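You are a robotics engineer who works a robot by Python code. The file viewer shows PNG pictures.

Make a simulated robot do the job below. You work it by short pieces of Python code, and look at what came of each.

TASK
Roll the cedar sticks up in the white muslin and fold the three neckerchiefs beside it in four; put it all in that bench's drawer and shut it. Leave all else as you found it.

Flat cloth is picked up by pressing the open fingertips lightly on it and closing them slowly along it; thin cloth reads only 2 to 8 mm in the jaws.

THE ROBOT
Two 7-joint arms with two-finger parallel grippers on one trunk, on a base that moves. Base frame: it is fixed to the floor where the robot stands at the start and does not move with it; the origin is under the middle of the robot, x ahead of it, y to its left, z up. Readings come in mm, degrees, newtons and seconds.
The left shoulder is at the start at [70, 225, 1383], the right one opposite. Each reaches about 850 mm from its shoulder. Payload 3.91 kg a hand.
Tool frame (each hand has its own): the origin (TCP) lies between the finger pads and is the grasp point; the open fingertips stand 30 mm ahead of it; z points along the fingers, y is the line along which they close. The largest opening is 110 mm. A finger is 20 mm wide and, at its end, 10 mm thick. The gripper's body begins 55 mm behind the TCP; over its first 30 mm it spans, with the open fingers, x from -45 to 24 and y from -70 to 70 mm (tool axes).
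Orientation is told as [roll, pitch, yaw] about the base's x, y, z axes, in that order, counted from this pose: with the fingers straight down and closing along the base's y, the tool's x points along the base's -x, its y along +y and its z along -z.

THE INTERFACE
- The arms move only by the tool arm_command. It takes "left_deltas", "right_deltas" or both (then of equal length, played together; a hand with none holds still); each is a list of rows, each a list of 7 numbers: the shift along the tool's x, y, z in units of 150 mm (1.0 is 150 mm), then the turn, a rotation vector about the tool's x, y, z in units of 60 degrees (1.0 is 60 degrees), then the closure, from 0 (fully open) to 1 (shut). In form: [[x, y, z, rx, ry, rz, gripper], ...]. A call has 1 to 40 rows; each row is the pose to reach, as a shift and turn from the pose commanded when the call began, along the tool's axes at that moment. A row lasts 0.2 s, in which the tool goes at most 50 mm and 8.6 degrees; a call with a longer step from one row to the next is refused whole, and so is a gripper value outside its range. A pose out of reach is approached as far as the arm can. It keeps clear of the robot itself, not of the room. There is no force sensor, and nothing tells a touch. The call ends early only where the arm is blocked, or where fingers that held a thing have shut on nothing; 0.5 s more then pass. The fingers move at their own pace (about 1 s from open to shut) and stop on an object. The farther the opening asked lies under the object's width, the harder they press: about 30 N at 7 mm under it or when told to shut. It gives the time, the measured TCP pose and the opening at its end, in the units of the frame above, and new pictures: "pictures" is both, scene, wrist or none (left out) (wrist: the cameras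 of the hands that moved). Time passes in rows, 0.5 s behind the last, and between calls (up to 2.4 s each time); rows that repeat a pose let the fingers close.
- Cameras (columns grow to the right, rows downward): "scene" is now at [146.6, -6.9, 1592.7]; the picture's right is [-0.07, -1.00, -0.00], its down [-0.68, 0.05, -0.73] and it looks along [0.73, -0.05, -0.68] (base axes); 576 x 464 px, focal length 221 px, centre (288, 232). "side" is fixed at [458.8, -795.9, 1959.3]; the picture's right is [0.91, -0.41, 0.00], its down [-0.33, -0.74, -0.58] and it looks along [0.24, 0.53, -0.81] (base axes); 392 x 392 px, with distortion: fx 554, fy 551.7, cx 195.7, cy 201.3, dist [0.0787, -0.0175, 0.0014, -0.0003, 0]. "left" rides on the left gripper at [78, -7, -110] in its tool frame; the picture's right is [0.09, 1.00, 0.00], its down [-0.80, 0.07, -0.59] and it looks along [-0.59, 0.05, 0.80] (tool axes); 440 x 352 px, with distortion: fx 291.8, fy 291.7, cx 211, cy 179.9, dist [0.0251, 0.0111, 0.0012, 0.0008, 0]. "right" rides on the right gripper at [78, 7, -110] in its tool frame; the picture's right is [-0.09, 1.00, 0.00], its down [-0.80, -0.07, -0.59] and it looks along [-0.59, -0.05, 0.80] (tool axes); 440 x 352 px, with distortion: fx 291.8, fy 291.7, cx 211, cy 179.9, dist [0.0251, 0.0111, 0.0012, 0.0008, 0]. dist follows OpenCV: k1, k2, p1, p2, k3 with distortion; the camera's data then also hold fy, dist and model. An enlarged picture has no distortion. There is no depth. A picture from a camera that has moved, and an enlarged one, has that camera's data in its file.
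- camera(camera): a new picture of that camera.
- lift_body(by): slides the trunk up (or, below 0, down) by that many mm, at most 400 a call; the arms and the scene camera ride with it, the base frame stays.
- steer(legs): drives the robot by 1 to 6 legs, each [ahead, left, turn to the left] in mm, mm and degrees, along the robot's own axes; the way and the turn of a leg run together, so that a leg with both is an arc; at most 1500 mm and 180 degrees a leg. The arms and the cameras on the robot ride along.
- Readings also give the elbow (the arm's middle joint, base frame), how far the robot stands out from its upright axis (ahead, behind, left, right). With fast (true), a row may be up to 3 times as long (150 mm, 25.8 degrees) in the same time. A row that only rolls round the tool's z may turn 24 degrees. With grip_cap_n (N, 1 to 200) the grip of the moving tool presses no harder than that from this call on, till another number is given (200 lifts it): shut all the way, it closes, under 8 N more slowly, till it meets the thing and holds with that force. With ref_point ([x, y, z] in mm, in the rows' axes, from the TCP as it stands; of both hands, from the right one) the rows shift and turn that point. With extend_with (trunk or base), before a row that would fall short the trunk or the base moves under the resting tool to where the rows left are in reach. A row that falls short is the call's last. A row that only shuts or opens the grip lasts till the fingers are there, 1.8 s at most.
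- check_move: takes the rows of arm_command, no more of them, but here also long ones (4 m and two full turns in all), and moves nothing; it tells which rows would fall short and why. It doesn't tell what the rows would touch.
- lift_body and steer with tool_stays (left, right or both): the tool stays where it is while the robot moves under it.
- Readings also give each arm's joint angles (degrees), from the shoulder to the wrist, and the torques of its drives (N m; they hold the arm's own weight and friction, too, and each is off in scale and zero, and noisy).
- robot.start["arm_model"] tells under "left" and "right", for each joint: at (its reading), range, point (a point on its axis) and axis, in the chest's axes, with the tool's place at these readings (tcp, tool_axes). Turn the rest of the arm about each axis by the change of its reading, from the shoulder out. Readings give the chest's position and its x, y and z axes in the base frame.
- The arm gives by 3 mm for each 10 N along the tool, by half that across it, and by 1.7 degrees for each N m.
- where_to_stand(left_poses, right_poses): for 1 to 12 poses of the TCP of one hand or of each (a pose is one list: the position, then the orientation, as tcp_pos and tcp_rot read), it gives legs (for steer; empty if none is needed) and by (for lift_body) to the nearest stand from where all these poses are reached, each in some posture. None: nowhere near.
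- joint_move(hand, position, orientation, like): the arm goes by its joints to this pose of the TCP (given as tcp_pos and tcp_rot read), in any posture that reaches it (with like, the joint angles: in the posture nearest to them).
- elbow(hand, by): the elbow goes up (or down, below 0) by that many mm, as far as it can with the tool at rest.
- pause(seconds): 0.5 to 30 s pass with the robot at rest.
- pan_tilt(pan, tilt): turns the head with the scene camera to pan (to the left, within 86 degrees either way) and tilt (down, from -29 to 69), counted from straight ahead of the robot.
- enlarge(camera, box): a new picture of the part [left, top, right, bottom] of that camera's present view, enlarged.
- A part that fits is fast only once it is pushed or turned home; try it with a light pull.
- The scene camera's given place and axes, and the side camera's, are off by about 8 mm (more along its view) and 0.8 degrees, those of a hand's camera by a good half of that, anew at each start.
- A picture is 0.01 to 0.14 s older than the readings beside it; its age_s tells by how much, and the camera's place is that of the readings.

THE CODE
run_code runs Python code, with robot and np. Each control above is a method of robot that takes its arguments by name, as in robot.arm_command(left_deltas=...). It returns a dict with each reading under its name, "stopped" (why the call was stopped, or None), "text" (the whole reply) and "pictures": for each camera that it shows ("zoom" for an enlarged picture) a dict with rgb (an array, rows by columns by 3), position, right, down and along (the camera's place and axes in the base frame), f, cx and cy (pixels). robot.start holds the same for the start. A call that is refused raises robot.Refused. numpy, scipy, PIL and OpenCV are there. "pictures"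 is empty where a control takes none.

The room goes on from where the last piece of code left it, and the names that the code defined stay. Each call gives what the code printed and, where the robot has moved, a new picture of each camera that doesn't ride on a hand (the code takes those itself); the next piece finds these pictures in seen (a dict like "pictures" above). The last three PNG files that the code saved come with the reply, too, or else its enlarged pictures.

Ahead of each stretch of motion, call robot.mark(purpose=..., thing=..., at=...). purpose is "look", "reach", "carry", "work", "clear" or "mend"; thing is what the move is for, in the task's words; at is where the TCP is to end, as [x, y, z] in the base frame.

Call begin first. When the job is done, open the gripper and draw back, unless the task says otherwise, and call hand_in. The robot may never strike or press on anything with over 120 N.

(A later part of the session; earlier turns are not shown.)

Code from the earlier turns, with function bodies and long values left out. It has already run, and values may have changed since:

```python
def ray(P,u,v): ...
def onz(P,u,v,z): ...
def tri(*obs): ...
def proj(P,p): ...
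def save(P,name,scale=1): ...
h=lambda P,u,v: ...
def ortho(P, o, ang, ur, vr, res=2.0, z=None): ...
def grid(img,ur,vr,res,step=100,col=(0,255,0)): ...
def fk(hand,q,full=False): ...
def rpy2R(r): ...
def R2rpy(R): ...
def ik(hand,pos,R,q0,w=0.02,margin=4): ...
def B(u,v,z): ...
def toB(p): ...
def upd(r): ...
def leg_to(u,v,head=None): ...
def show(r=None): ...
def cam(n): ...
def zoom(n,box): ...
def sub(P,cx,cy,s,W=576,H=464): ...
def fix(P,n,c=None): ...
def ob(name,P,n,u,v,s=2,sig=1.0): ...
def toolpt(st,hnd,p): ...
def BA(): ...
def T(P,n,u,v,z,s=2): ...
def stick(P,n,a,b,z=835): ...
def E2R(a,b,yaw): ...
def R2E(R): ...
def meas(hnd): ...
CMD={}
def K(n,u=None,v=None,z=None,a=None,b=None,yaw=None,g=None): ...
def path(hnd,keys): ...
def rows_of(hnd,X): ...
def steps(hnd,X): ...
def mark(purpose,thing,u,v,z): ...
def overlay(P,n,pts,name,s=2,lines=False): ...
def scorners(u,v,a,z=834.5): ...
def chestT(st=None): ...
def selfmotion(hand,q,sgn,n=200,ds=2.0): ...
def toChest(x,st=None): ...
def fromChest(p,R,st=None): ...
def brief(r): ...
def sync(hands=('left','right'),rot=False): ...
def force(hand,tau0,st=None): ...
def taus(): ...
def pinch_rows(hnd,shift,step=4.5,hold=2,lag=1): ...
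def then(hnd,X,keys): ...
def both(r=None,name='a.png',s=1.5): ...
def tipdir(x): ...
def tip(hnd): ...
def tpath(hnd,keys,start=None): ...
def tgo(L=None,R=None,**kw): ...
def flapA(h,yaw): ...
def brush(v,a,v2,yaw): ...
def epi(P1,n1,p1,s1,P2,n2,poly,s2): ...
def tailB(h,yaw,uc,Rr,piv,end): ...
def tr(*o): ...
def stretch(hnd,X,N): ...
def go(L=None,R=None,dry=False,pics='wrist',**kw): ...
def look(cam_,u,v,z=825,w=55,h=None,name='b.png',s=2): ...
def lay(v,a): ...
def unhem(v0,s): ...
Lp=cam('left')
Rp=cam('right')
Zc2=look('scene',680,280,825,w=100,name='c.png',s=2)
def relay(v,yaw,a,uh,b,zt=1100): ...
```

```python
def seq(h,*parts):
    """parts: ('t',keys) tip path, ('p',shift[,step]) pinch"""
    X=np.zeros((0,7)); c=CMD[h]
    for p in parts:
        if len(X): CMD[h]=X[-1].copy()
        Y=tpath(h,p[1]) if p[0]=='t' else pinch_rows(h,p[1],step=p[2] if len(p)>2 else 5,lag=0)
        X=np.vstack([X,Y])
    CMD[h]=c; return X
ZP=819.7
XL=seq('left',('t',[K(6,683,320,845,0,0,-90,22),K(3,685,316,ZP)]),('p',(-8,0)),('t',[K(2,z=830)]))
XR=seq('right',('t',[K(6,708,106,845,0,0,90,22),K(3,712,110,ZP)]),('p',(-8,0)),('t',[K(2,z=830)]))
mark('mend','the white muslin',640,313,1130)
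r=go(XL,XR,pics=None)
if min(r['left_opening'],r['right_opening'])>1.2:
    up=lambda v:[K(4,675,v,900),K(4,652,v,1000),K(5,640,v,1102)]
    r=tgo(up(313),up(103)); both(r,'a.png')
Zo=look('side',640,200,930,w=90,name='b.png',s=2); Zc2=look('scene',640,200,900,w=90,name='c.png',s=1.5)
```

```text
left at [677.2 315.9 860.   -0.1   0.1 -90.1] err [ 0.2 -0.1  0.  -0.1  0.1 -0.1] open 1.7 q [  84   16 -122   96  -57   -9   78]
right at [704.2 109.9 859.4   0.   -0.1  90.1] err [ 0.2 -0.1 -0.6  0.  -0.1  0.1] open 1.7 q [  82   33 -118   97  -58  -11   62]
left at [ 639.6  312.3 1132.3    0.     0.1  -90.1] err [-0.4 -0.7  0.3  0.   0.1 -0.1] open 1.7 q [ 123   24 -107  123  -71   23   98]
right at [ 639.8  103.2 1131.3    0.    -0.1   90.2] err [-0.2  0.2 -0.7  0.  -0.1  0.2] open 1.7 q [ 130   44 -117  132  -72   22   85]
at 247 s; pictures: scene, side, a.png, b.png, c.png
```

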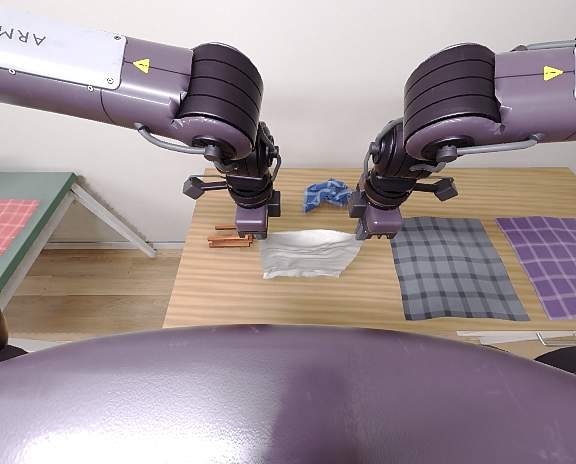

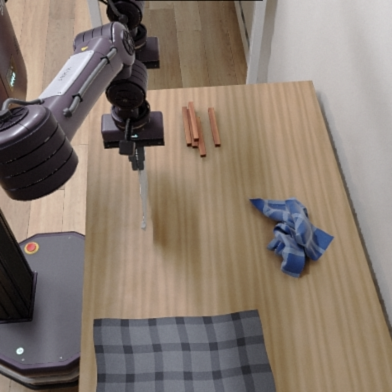

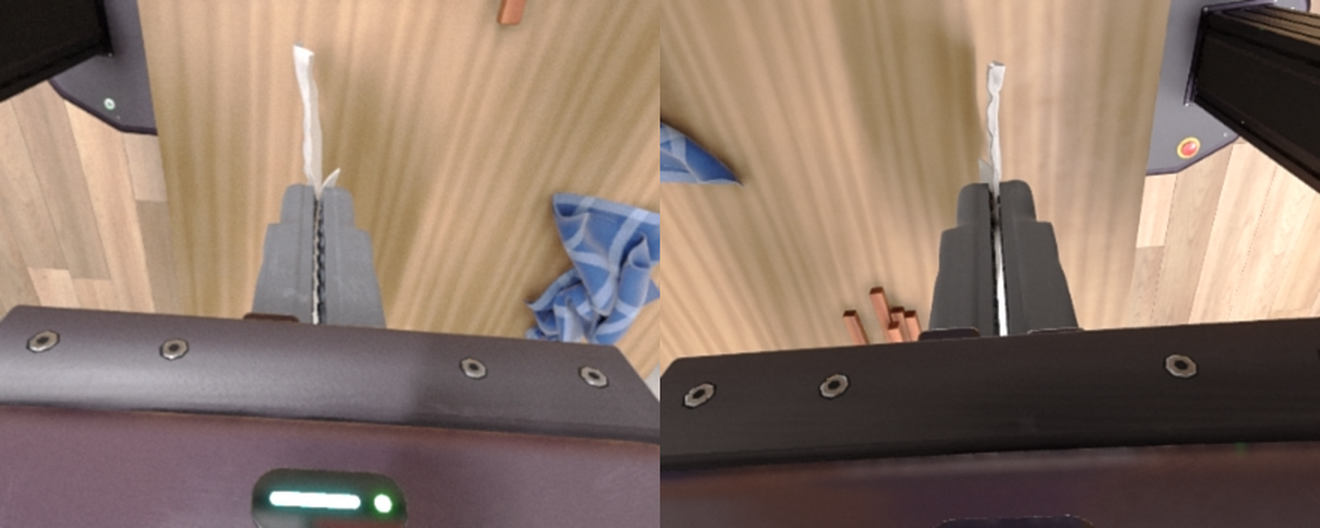

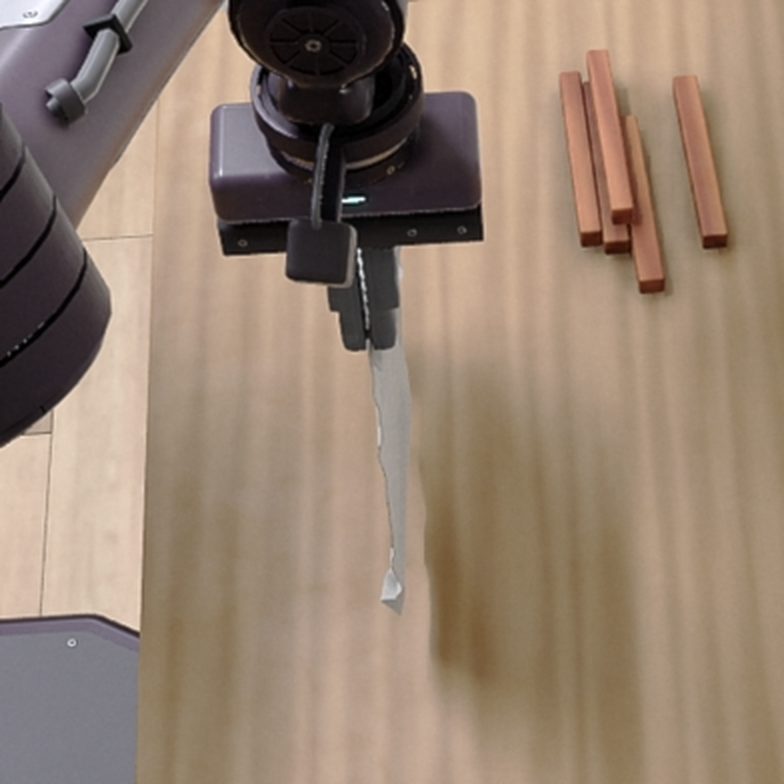

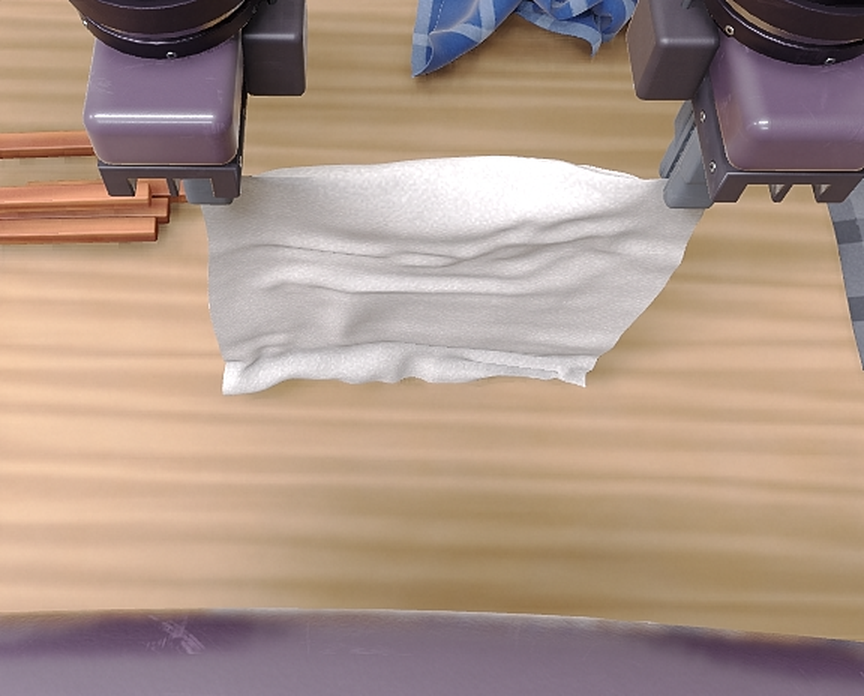

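```python
def down(v): return [K(3,612,v,1078),K(4,665,v,1005),K(4,745,v,925),K(4,820,v,855),K(3,856,v,826),K(2,858,v,820.3),K(5,869,v,820.3,g=26),K(3,869,v,850)]
kL=down(313)+[K(6,790,440,875,g=40)]; kR=down(103)+[K(6,800,30,880)]
tgo(kL,kR,dry=True)
mark('mend','the white muslin',858,313,850)
r=tgo(kL,kR); save(r['pictures']['left'],'a.png',2)
Zo=look('side',760,400,825,w=70,name='b.png',s=2); Zc2=look('scene',720,260,825,w=90,name='c.png',s=2)
```

```text
34 rows {'left': (np.float64(36.4), np.float64(0.0)), 'right': (np.float64(29.5), np.float64(0.0))}
every row is in reach
left at [789.4 439.3 904.7  -0.    0.  -90.2] err [-0.6 -0.7 -0.3 -0.   0.  -0.2] open 39.3 q [  91   30 -122   85  -59    4   55]
right at [800.2  29.8 909.4   0.2   0.1  89.9] err [ 0.2 -0.2 -0.6  0.2  0.1 -0.1] open 26.1 q [  94   35 -124   84  -58    6   50]
at 254 s; pictures: scene, side, a.png, b.png, c.png
```

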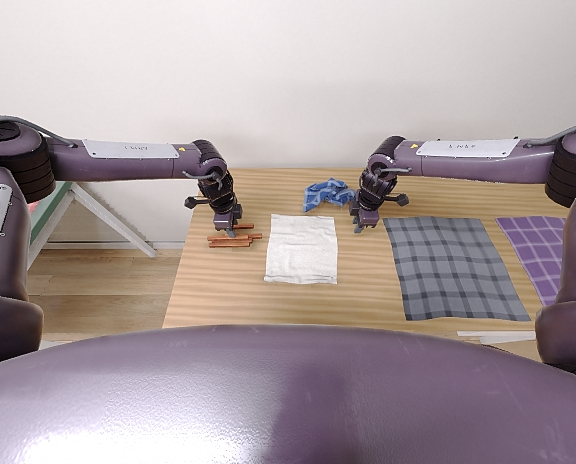

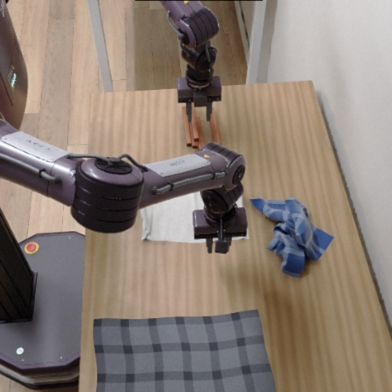

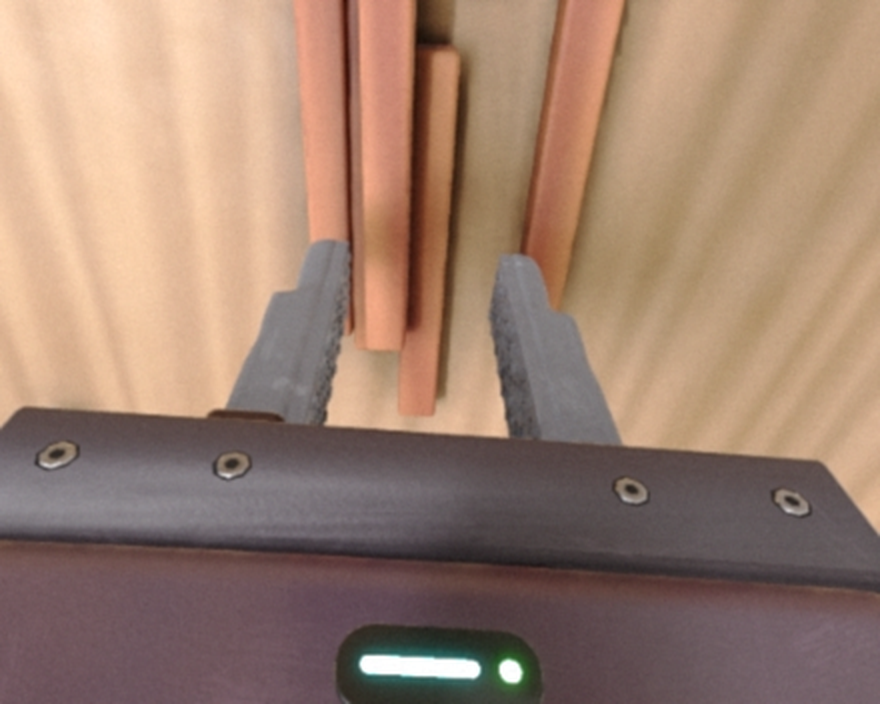

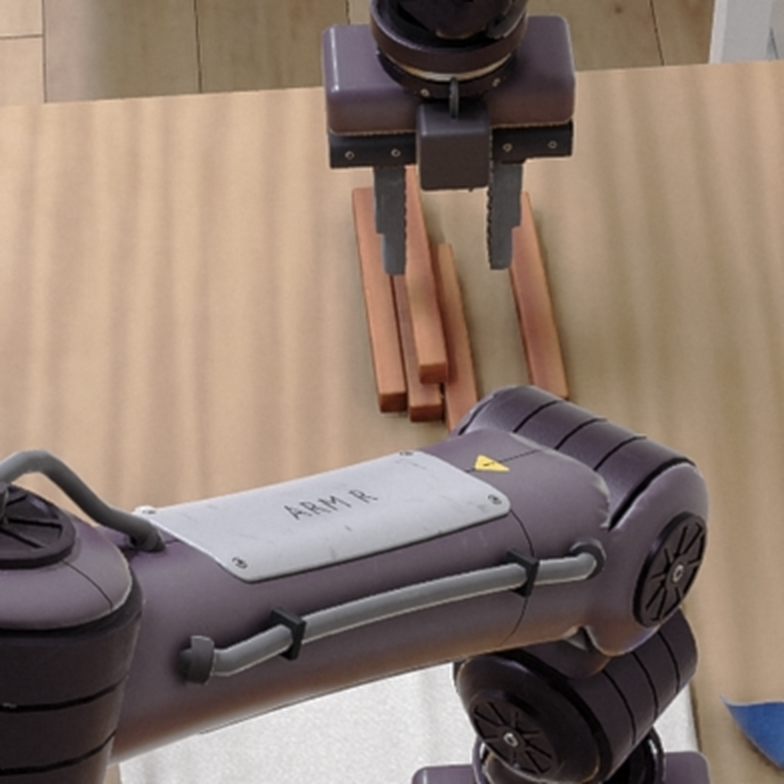

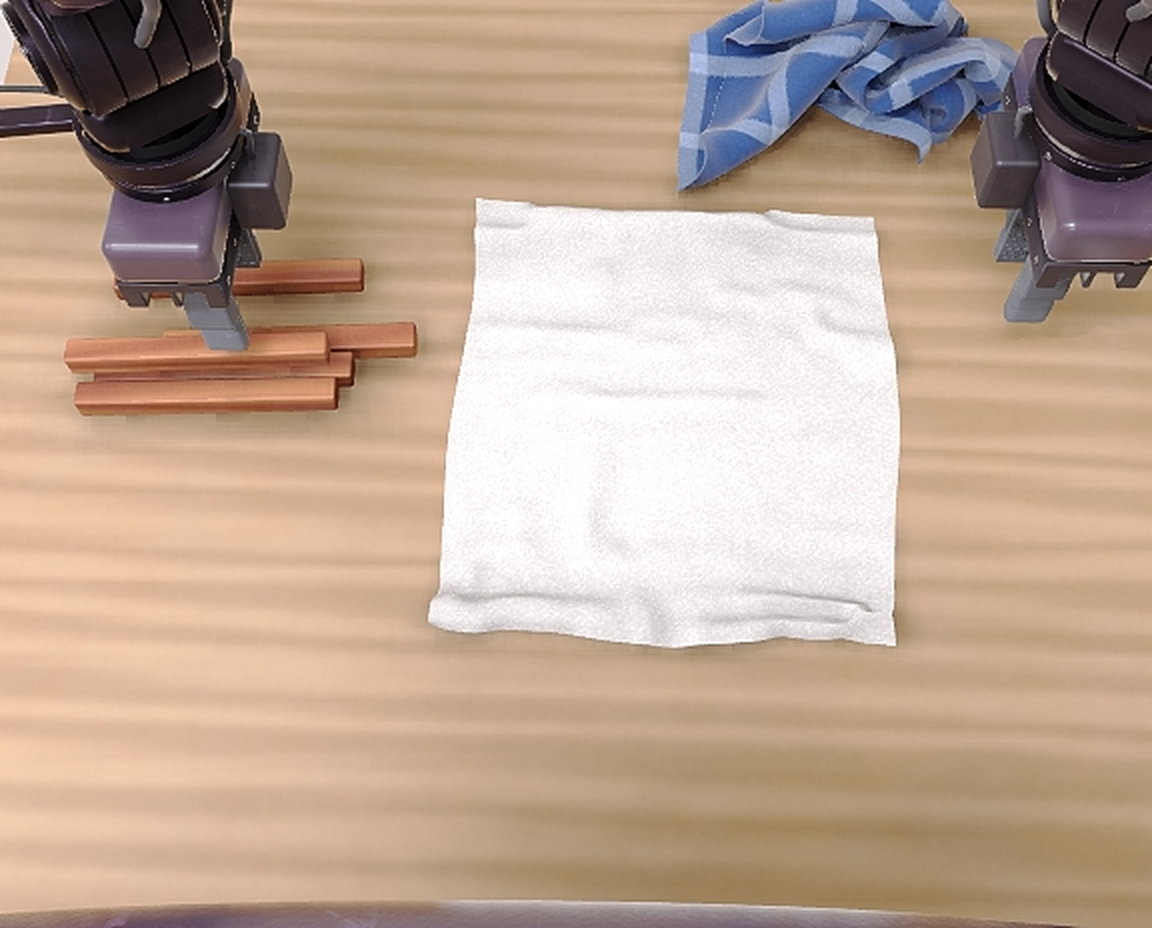

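```python
for nm,p in [('FL',(476,198)),('FM',(660,211)),('FR',(874,218)),('NL',(430,624)),('NM',(680,647)),('NR',(896,645)),('L',(447,450)),('R',(900,420))]: print(nm,T(Zc2,'scene',*p,822))
Lp=cam('left')
Zs1=look('scene',780,450,830,w=33,name='a.png',s=2)
ZL=zoom('left',[130,0,330,215]); save(ZL,'b.png',2.5)
```

```text
FL [895.3 324.  822. ]
FM [886.9 214.5 822. ]
FR [883.1  88.3 822. ]
NL [633.7 333.9 822. ]
NM [623.3 209.  822. ]
NR [625.4 101.7 822. ]
L [729.8 331.2 822. ]
R [750.2  86.8 822. ]
at 254 s; pictures: a.png, b.png
```

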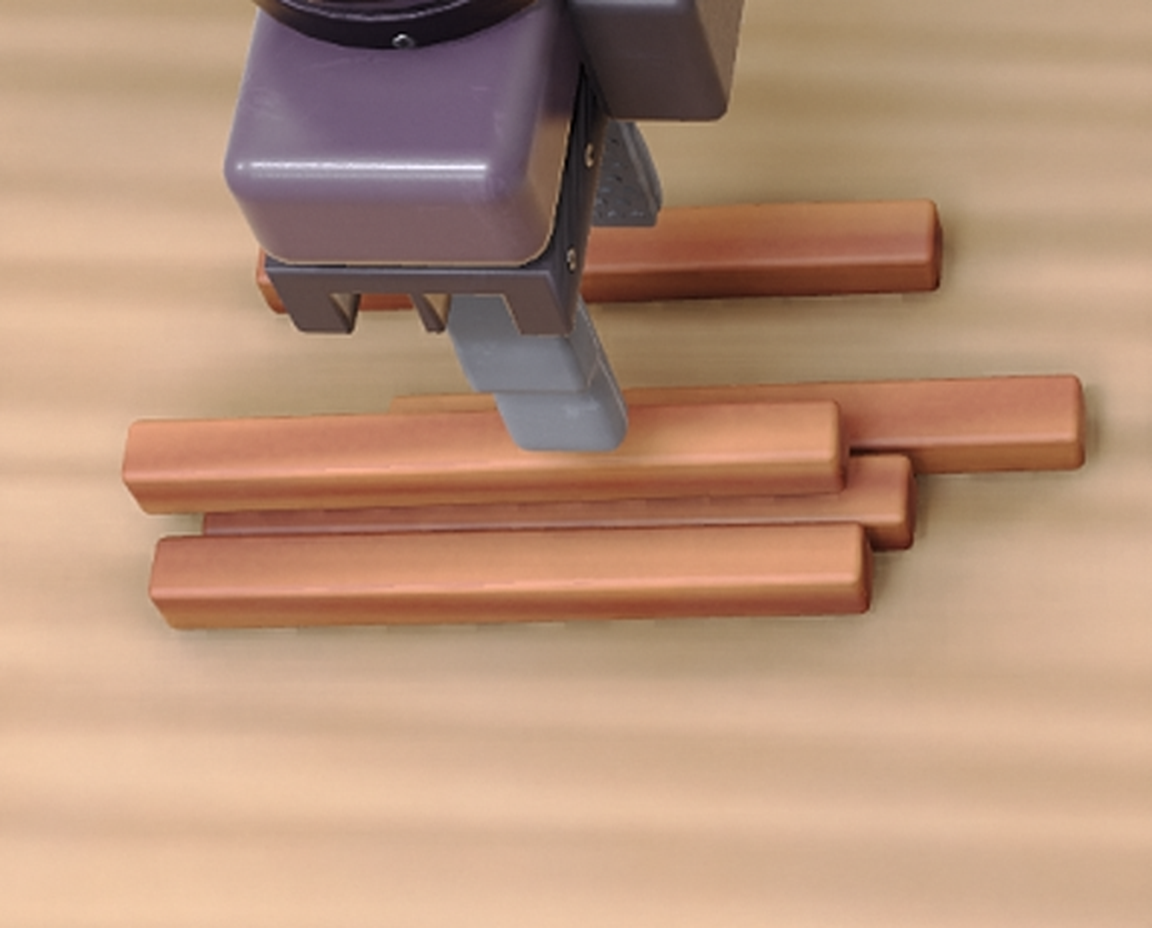

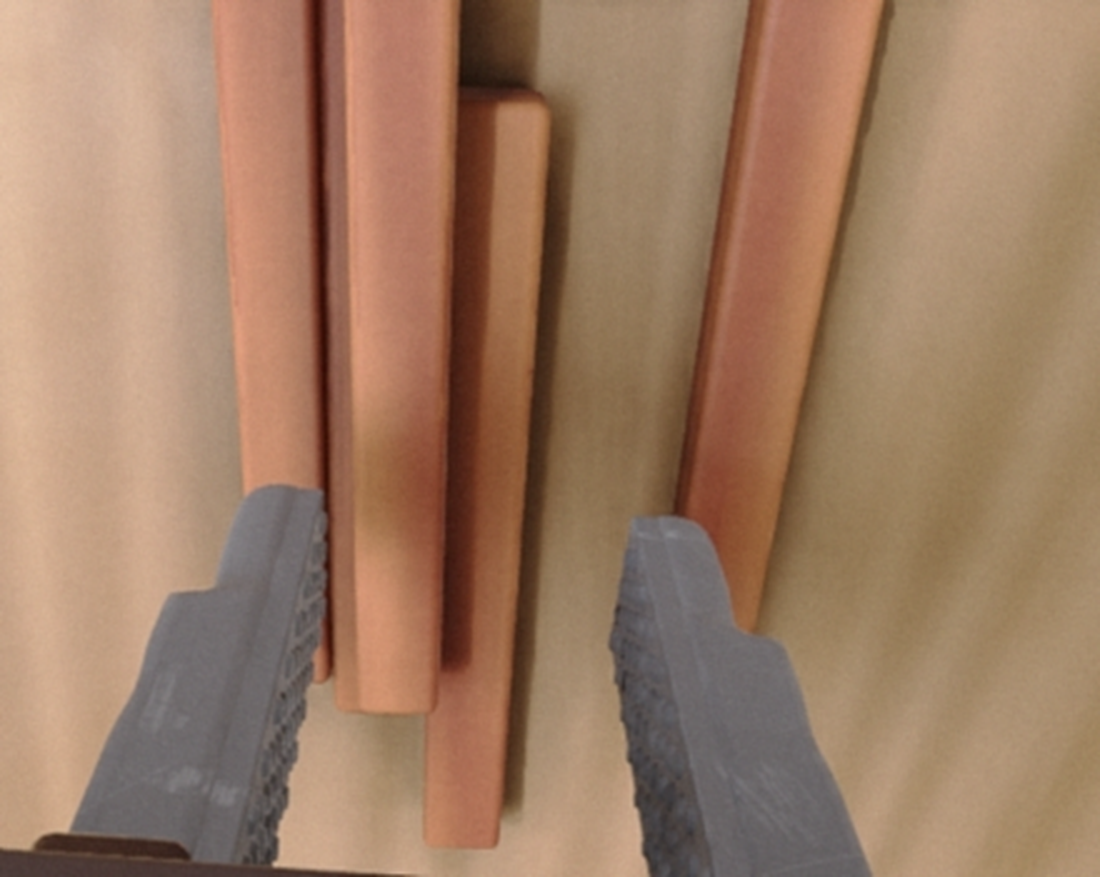

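```python
S=lambda a,b,z: (T(Zs1,'scene',*a,z),T(Zs1,'scene',*b,z))
print('s1 far top',S((160,539),(862,523),833.5),'near bottom',S((172,628),(866,611),820))
print('s2 right far top',T(Zs1,'scene',908,455,833.5),'near bottom',T(Zs1,'scene',910,547,820),'left',T(Zs1,'scene',204,528,833.5))
print('s3 far top',S((134,422),(835,402),847),'near bottom',S((145,513),(842,491),833.5))
print('s4 far top',S((395,397),(1077,376),833.5),'near bottom',T(Zs1,'scene',1080,467,820))
print('s5 far top',T(Zs1,'scene',935,200,833.5),'near bottom',S((278,312),(936,290),820))
H=lambda p,z: T(ZL,'left',*p,z,2.5)
print('hand s1',H((215,10),833.5),H((318,10),833.5),H((243,480),833.5),H((325,480),833.5))
print('hand s3',H((346,10),847),H((461,10),847),H((357,708),847),H((438,708),847))
print('hand s4',H((551,108),833.5),H((425,846),833.5),H((499,846),833.5))
print('hand s5',H((768,10),833.5),H((884,10),833.5),H((690,510),833.5),H((778,510),833.5))
```

```text
s1 far top (array([762.5, 532.5, 833.5]), array([767.5, 393.3, 833.5])) near bottom (array([749.5, 531.8, 820. ]), array([754.7, 393.2, 820. ]))
s2 right far top [783.1 385.6 833.5] near bottom [769.3 385.8 820. ] left [765.  524.2 833.5]
s3 far top (array([781.5, 537.2, 847. ]), array([787.4, 398.6, 847. ])) near bottom (array([768.3, 536.6, 833.5]), array([774.7, 398. , 833.5]))
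s4 far top (array([795.5, 491.1, 833.5]), array([801.9, 352.9, 833.5])) near bottom [788.2 352.7 820. ]
s5 far top [844.3 385.8 833.5] near bottom (array([823.7, 523.8, 820. ]), array([830.5, 386.1, 820. ]))
hand s1 [751.1 496.1 833.5] [764.6 497.2 833.5] [752.9 429.5 833.5] [766.3 430.7 833.5]
hand s3 [769.4 498.9 847. ] [783.3 500.1 847. ] [773.6 394.8 847. ] [787.6 395.9 847. ]
hand s4 [796.6 488.3 833.5] [787.7 351.7 833.5] [802.8 352.9 833.5]
hand s5 [823.6 502.3 833.5] [838.8 503.6 833.5] [827.2 430.3 833.5] [841.9 431.6 833.5]
at 254 s; pictures: none, as the robot has not moved
```

```python
sync()
kL=[K(5,797,345,858,0,0,-87.6,0),K(3,797,335,825),K(5,795.6,378,824.5),K(3,793,372,862,g=10),K(5,778.3,462,866,g=27),K(4,778.1,467,838)]
tgo(kL,dry=True)
mark('mend','the cedar sticks',778,467,868)
r=tgo(kL); Lp=r['pictures']['left']; save(Lp,'a.png',2)
Zs1=look('scene',780,450,830,w=33,name='b.png',s=1.5)
```

```text
25 rows {'left': (np.float64(27.0), np.float64(0.7))}
every row is in reach
left at [778.5 466.7 868.2   0.1  -0.2 -87.5] err [ 0.4 -0.3  0.2  0.1 -0.2  0.1] open 26.1 q [  87   33 -123   83  -55    1   54]
at 260 s; pictures: scene, side, a.png, b.png
```

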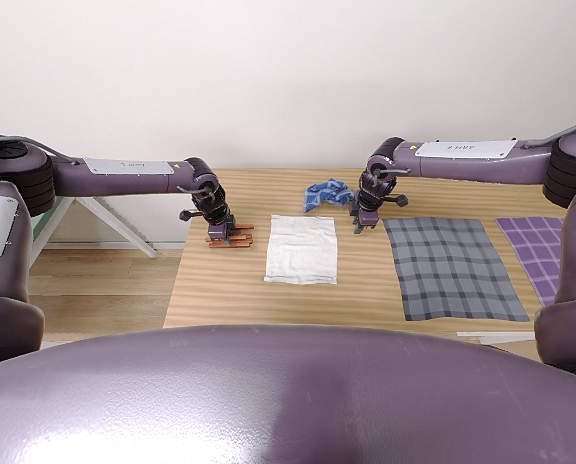

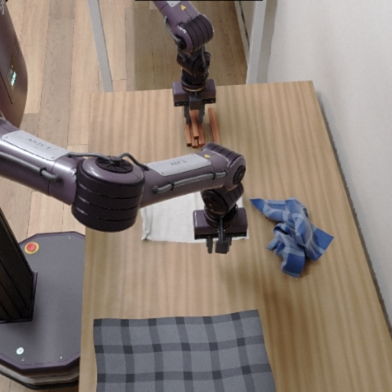

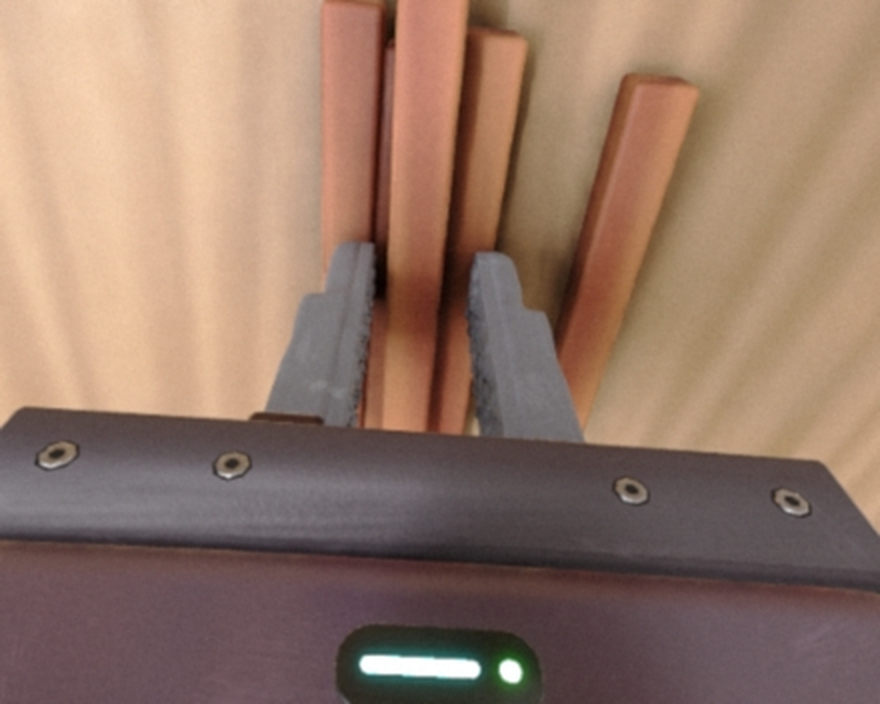

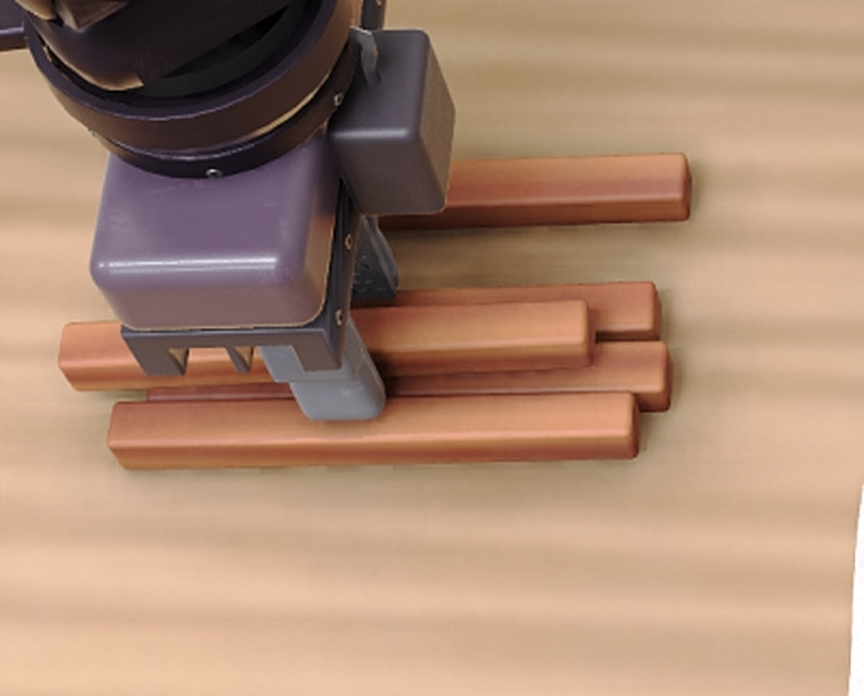

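```python
S=lambda p,z: T(Zs1,'scene',*p,z,1.5)
print('s3 far top',S((68,323),848.6),S((583,301),848.6),'near bottom',S((76,390),833.3),S((590,365),833.3))
print('s2 far top R',S((664,342),833.3),'near bottom R',S((667,410),820),'left',S((148,395),833.3))
print('s1 far top',S((116,403),835.3),S((632,393),835.3),'near bottom',S((126,470),820),S((636,457),820))
print('s4 far top R',S((653,282),833.3))
ZL=zoom('left',[140,0,290,130]); save(ZL,'a.png',2.5)
```

```text
s3 far top [778.6 543.9 848.6] [786.8 406.3 848.6] near bottom [766.4 544.2 833.3] [775.5 405.7 833.3]
s2 far top R [782.9 386.2 833.3] near bottom R [768.9 385.9 820. ] left [765.1 524.3 833.3]
s1 far top [761.5 531.7 835.3] [766.  392.9 835.3] near bottom [749.  531.3 820. ] [754.4 393.  820. ]
s4 far top R [801.9 391.1 833.3]
at 260 s; pictures: a.png
```

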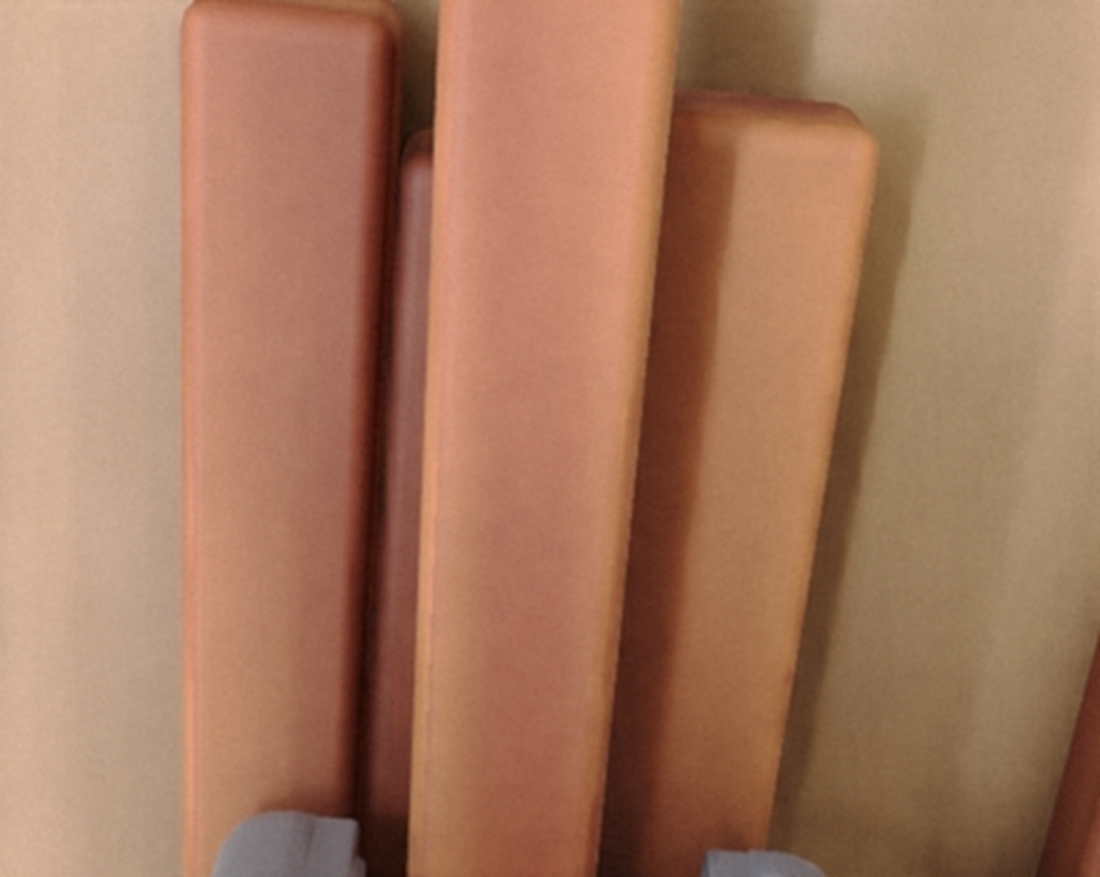

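```python
sync()
mark('mend','the cedar sticks',774.3,447,868)
r=go([K(1,777.6,467,868.2,g=20),K(1,g=0),K(2,z=872),K(3,774.4,447,872,0,0,-87.7),K(2,z=868.2)],pics=None)
r=go([K(1,g=24),K(1),K(3,z=892,g=50),K(4,796.5,458,888,g=104),K(5,z=855)]); save(r['pictures']['left'],'a.png',2)
Zs1=look('scene',780,450,830,w=33,name='b.png',s=1.5)
```

```text
left at [774.7 447.1 868.5   0.2   0.  -87.5] err [0.3 0.1 0.3 0.2 0.  0.2] open 12.9 q [  86   31 -122   84  -56    0   56]
left at [796.6 458.6 855.2  -0.3   0.3 -87.5] err [ 0.1  0.6  0.2 -0.3  0.3  0.2] open 103.6 q [  85   29 -123   76  -54    4   52]
at 266 s; pictures: scene, side, a.png, b.png
```

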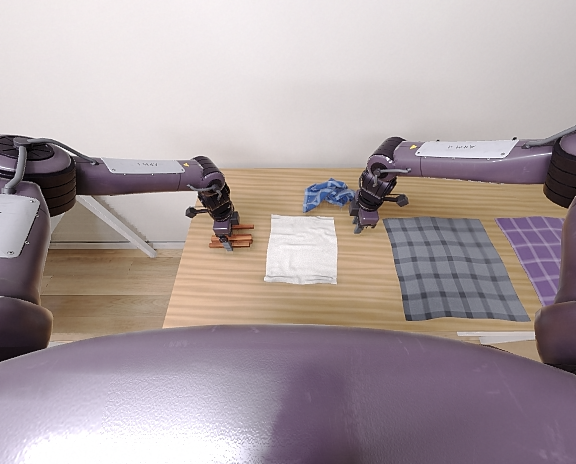

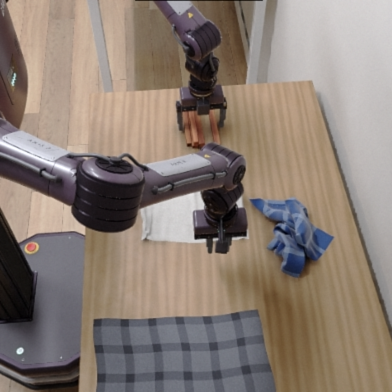

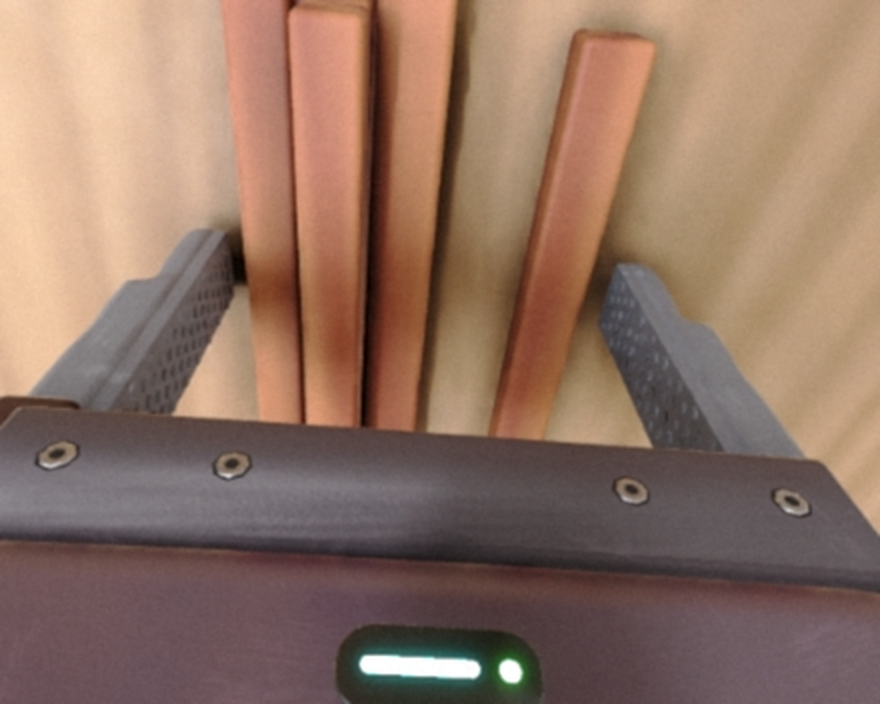

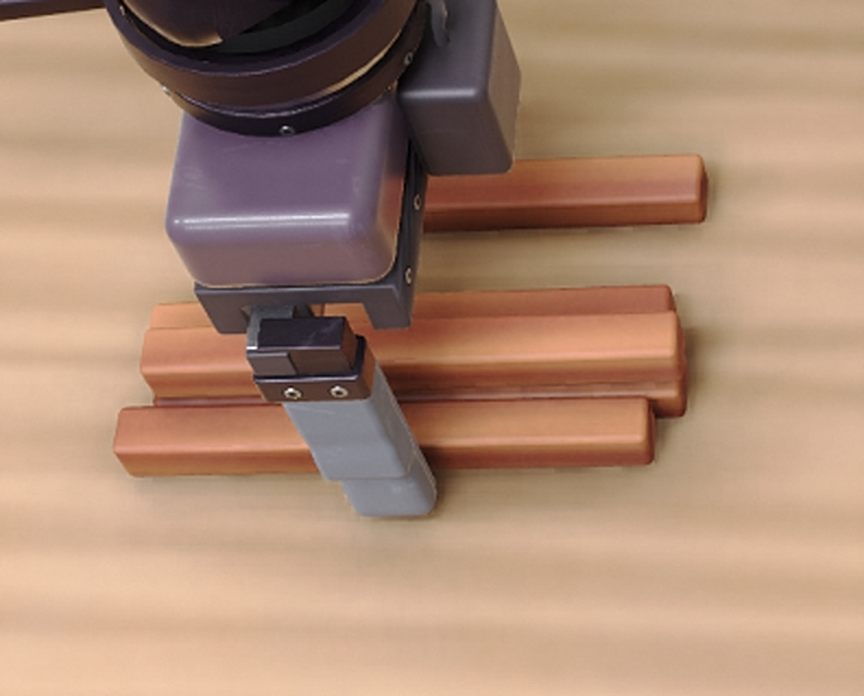

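```python
sync()
r=go([K(8,782,458,855,g=58),K(1,g=0)],pics=None)
if 52<r['left_opening']<63:
    mark('carry','the cedar sticks',761.5,209,856.5)
    r=go([K(4,z=878),K(12,762,215,880,0,0,-92.3),K(3,761.5,209.5,866),K(3,z=856.6)])
save(r['pictures']['left'],'a.png',2)
Zc2=look('scene',760,210,825,w=55,name='b.png',s=2)
```

```text
left at [782.4 457.6 855.2  -0.3   0.2 -87.5] err [ 0.4 -0.4  0.2 -0.2  0.1  0.1] open 59.7 q [  85   31 -123   80  -54    2   54]
left at [761.8 209.1 857.3  -0.1   0.  -92.4] err [ 0.3 -0.4  0.7 -0.1  0.  -0.1] open 59.7 q [  79   -6 -118   60  -62    3   67]
at 279 s; pictures: scene, side, a.png, b.png
```

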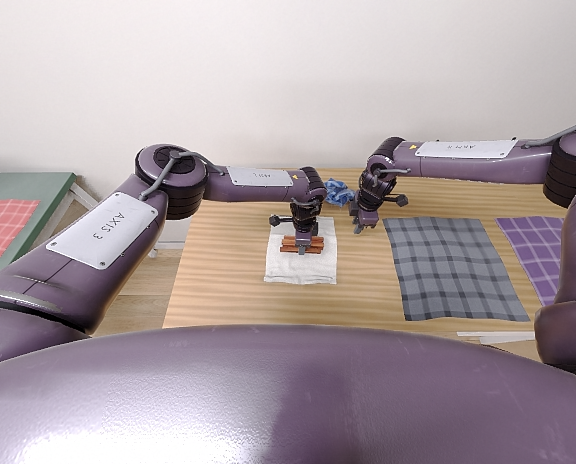

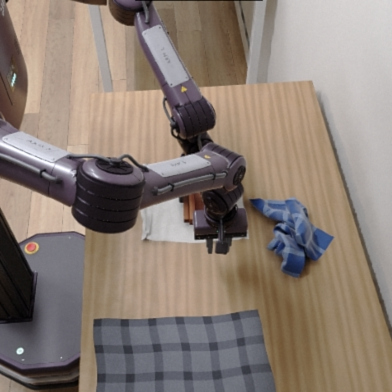

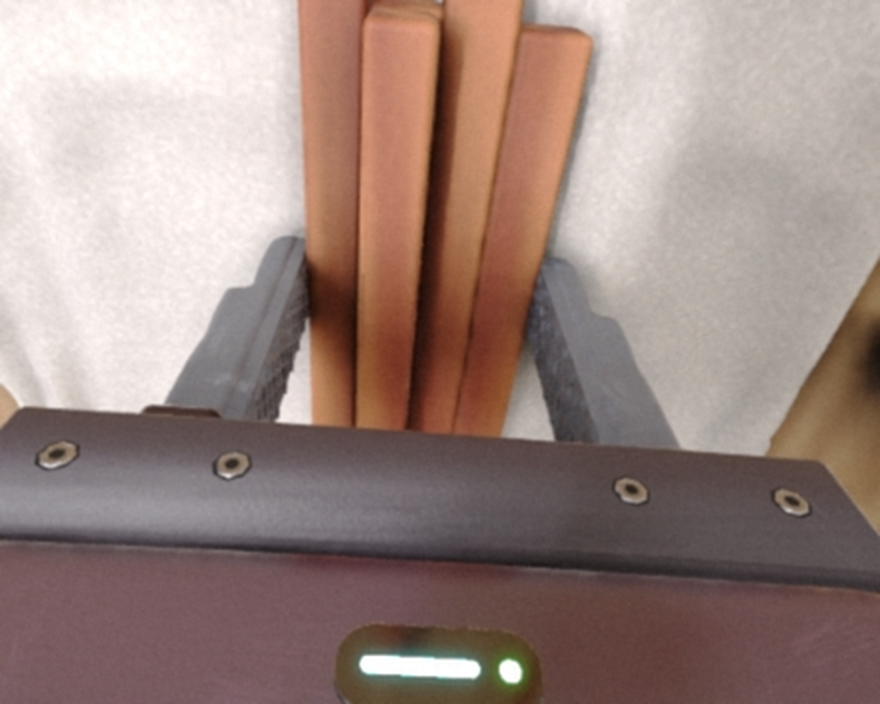

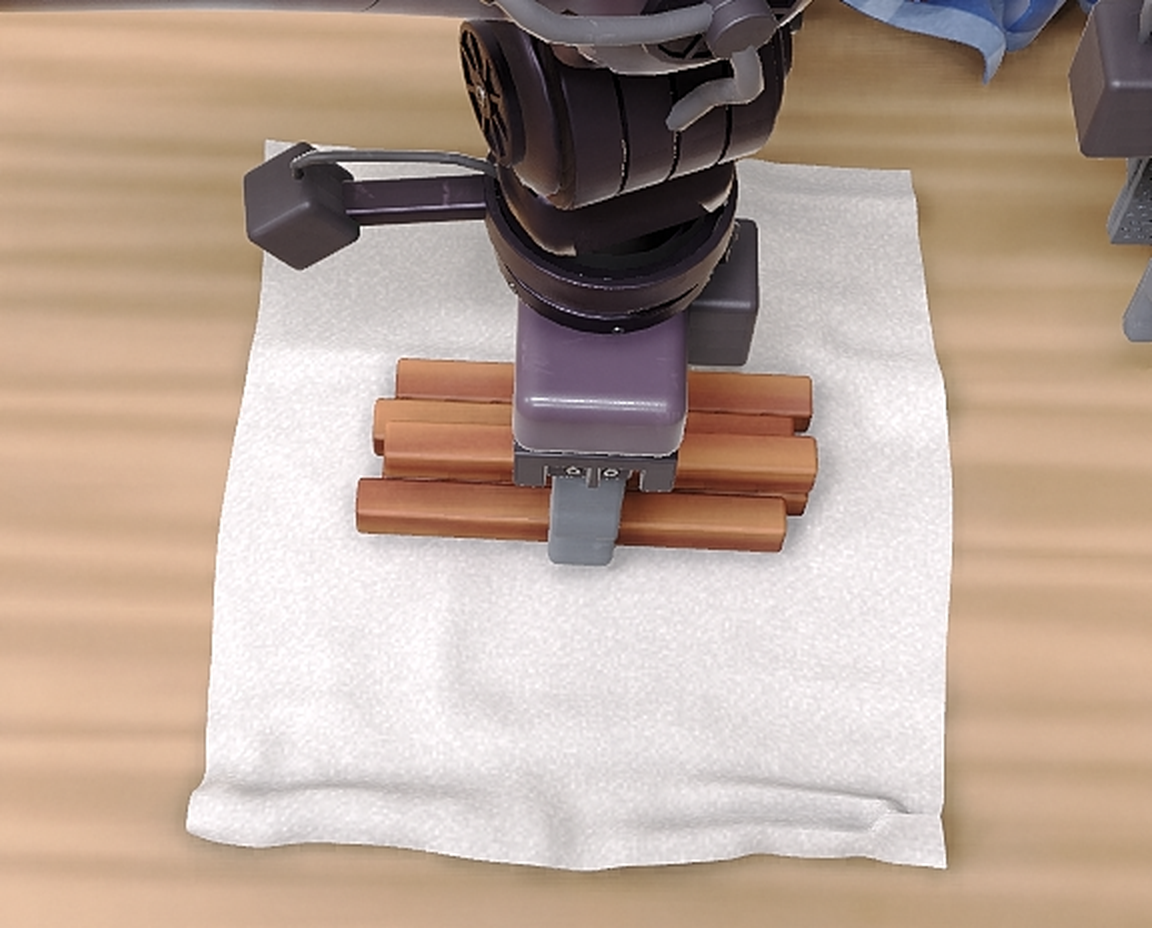

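```python
sync()
kL=[K(1,g=72),K(1),K(3,z=868),K(14,892,306,848,0,0,-182,22),K(3,895,307,830)]
kR=[K(5),K(14,880,100,848,0,0,178,22),K(3,883,105,830)]
def flap(du,v): return [K(3,865+du,v,862,0,-6),K(3,833+du,v,893,0,-14),K(3,792+du,v,904,0,-25),K(3,757+du,v,895,0,-36),K(2,733+du,v,871,0,-46),K(2,727+du,v,851,0,-52),K(2,731+du,v,836,0,-55)]
tgo(kL+[K(2,z=821)]+flap(4,298),kR+[K(2,z=821)]+flap(-4,114),dry=True)
```

```text
stretched to 49
(sub-sampled from 49 )
40 rows {'left': (np.float64(34.9), np.float64(16.4)), 'right': (np.float64(33.4), np.float64(16.1))}
left hand would fall short: row 23 (row 23: joint 3 at its end (1 is at the shoulder); short by 4.0 mm and 0.0 degrees; another posture of the arm reaches the last pose; with extend_with the robot looks for a place from which the rows are in reach)
at 281 s; pictures: scene, side
```

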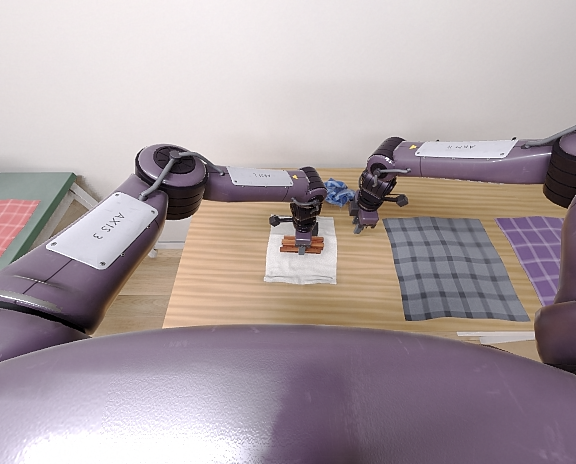

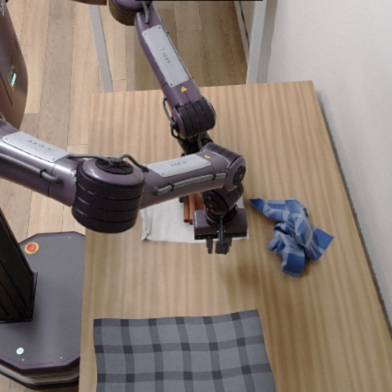

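```python
print(CMD)
print(meas('left'),meas('right'))
print(ZP)
P=cam('scene'); save(P,'s.png',2)
P=cam('left'); save(P,'l.png',2)
P=cam('side'); save(P,'d.png',2)
```

```text
{'left': array([761.8, 209.1, 857.3,  -0. ,   0. , -92.3,   0. ]), 'right': array([800.2,  29.4, 909.1,   0.1,   0.1,  89.9,  26. ])}
[761.8 209.1 857.3  -0.1   0.  -92.4] [800.2  29.4 909.1   0.2   0.1  89.9]
819.7
at 284 s; pictures: s.png, l.png, d.png
```

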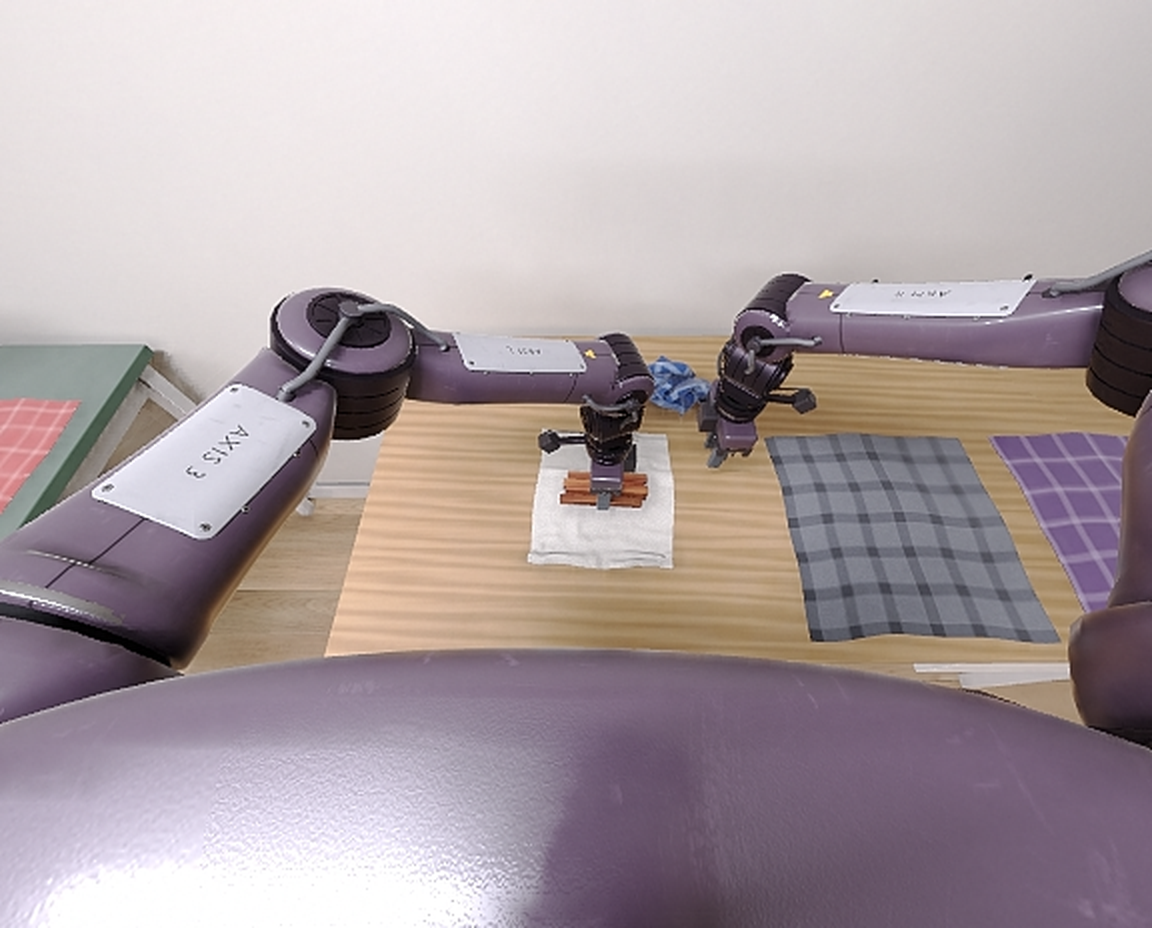

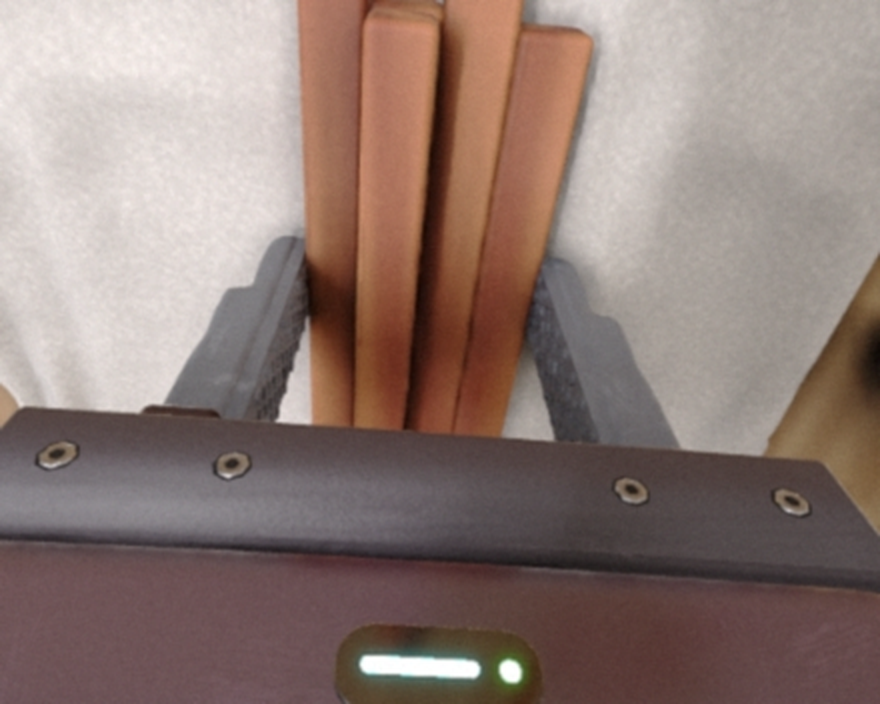

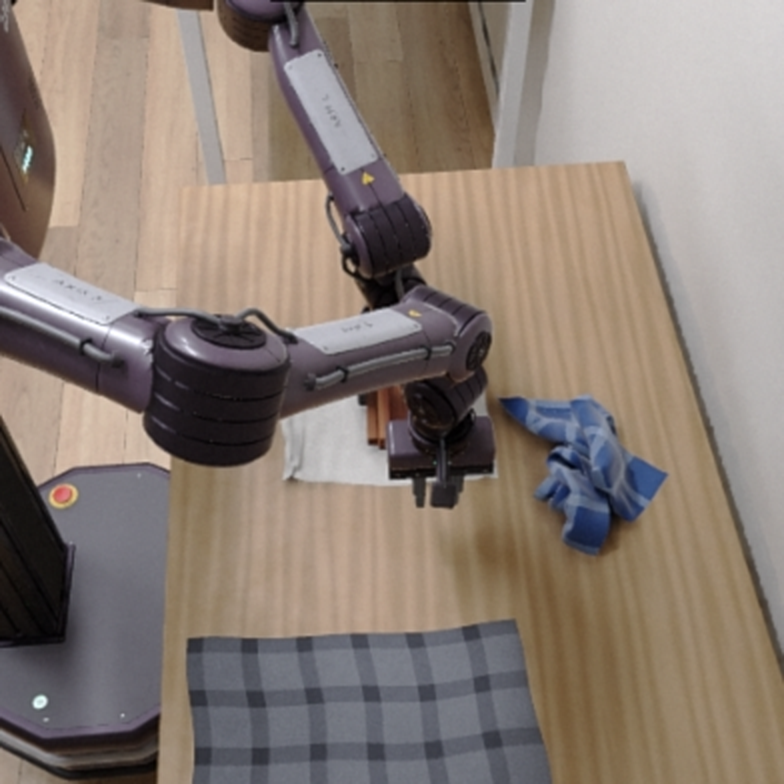

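```python
for bb,uu in [(0,892),(-3,893),(-5,893)]:
    kL=[K(1,g=72),K(1),K(3,z=868),K(16,uu-3,304,848,0,bb,-182,22),K(3,uu,305,830),K(2,z=ZP)]
    kR=[K(5),K(16,880,102,848,0,bb,178,22),K(3,882,106,830),K(2,z=ZP)]
    print(bb,uu); tgo(kL,kR,dry=True)
show()
```

```text
0 892
stretched to 27
27 rows {'left': (np.float64(18.8), np.float64(8.1)), 'right': (np.float64(9.5), np.float64(7.9))}
every row is in reach
-3 893
stretched to 27
27 rows {'left': (np.float64(18.8), np.float64(8.1)), 'right': (np.float64(9.4), np.float64(7.9))}
every row is in reach
-5 893
stretched to 27
27 rows {'left': (np.float64(18.8), np.float64(8.1)), 'right': (np.float64(9.3), np.float64(8.0))}
every row is in reach
left [761.8 209.1 857.3] [  0.   -0.1 -92.4] open 59.7 q [  79.   -6. -118.   60.  -62.    3.   67.] elb [ 637.  435. 1258.]
right [800.2  29.4 909.1] [ 0.1 -0.2 89.9] open 26.1 q [  93.   35. -124.   84.  -58.    6.   50.] elb [ 605. -125. 1326.]
t 278.8 base [278.8 258.7] -19.2 chest z 1323.2 stopped None
at 287 s; pictures: scene, side
```

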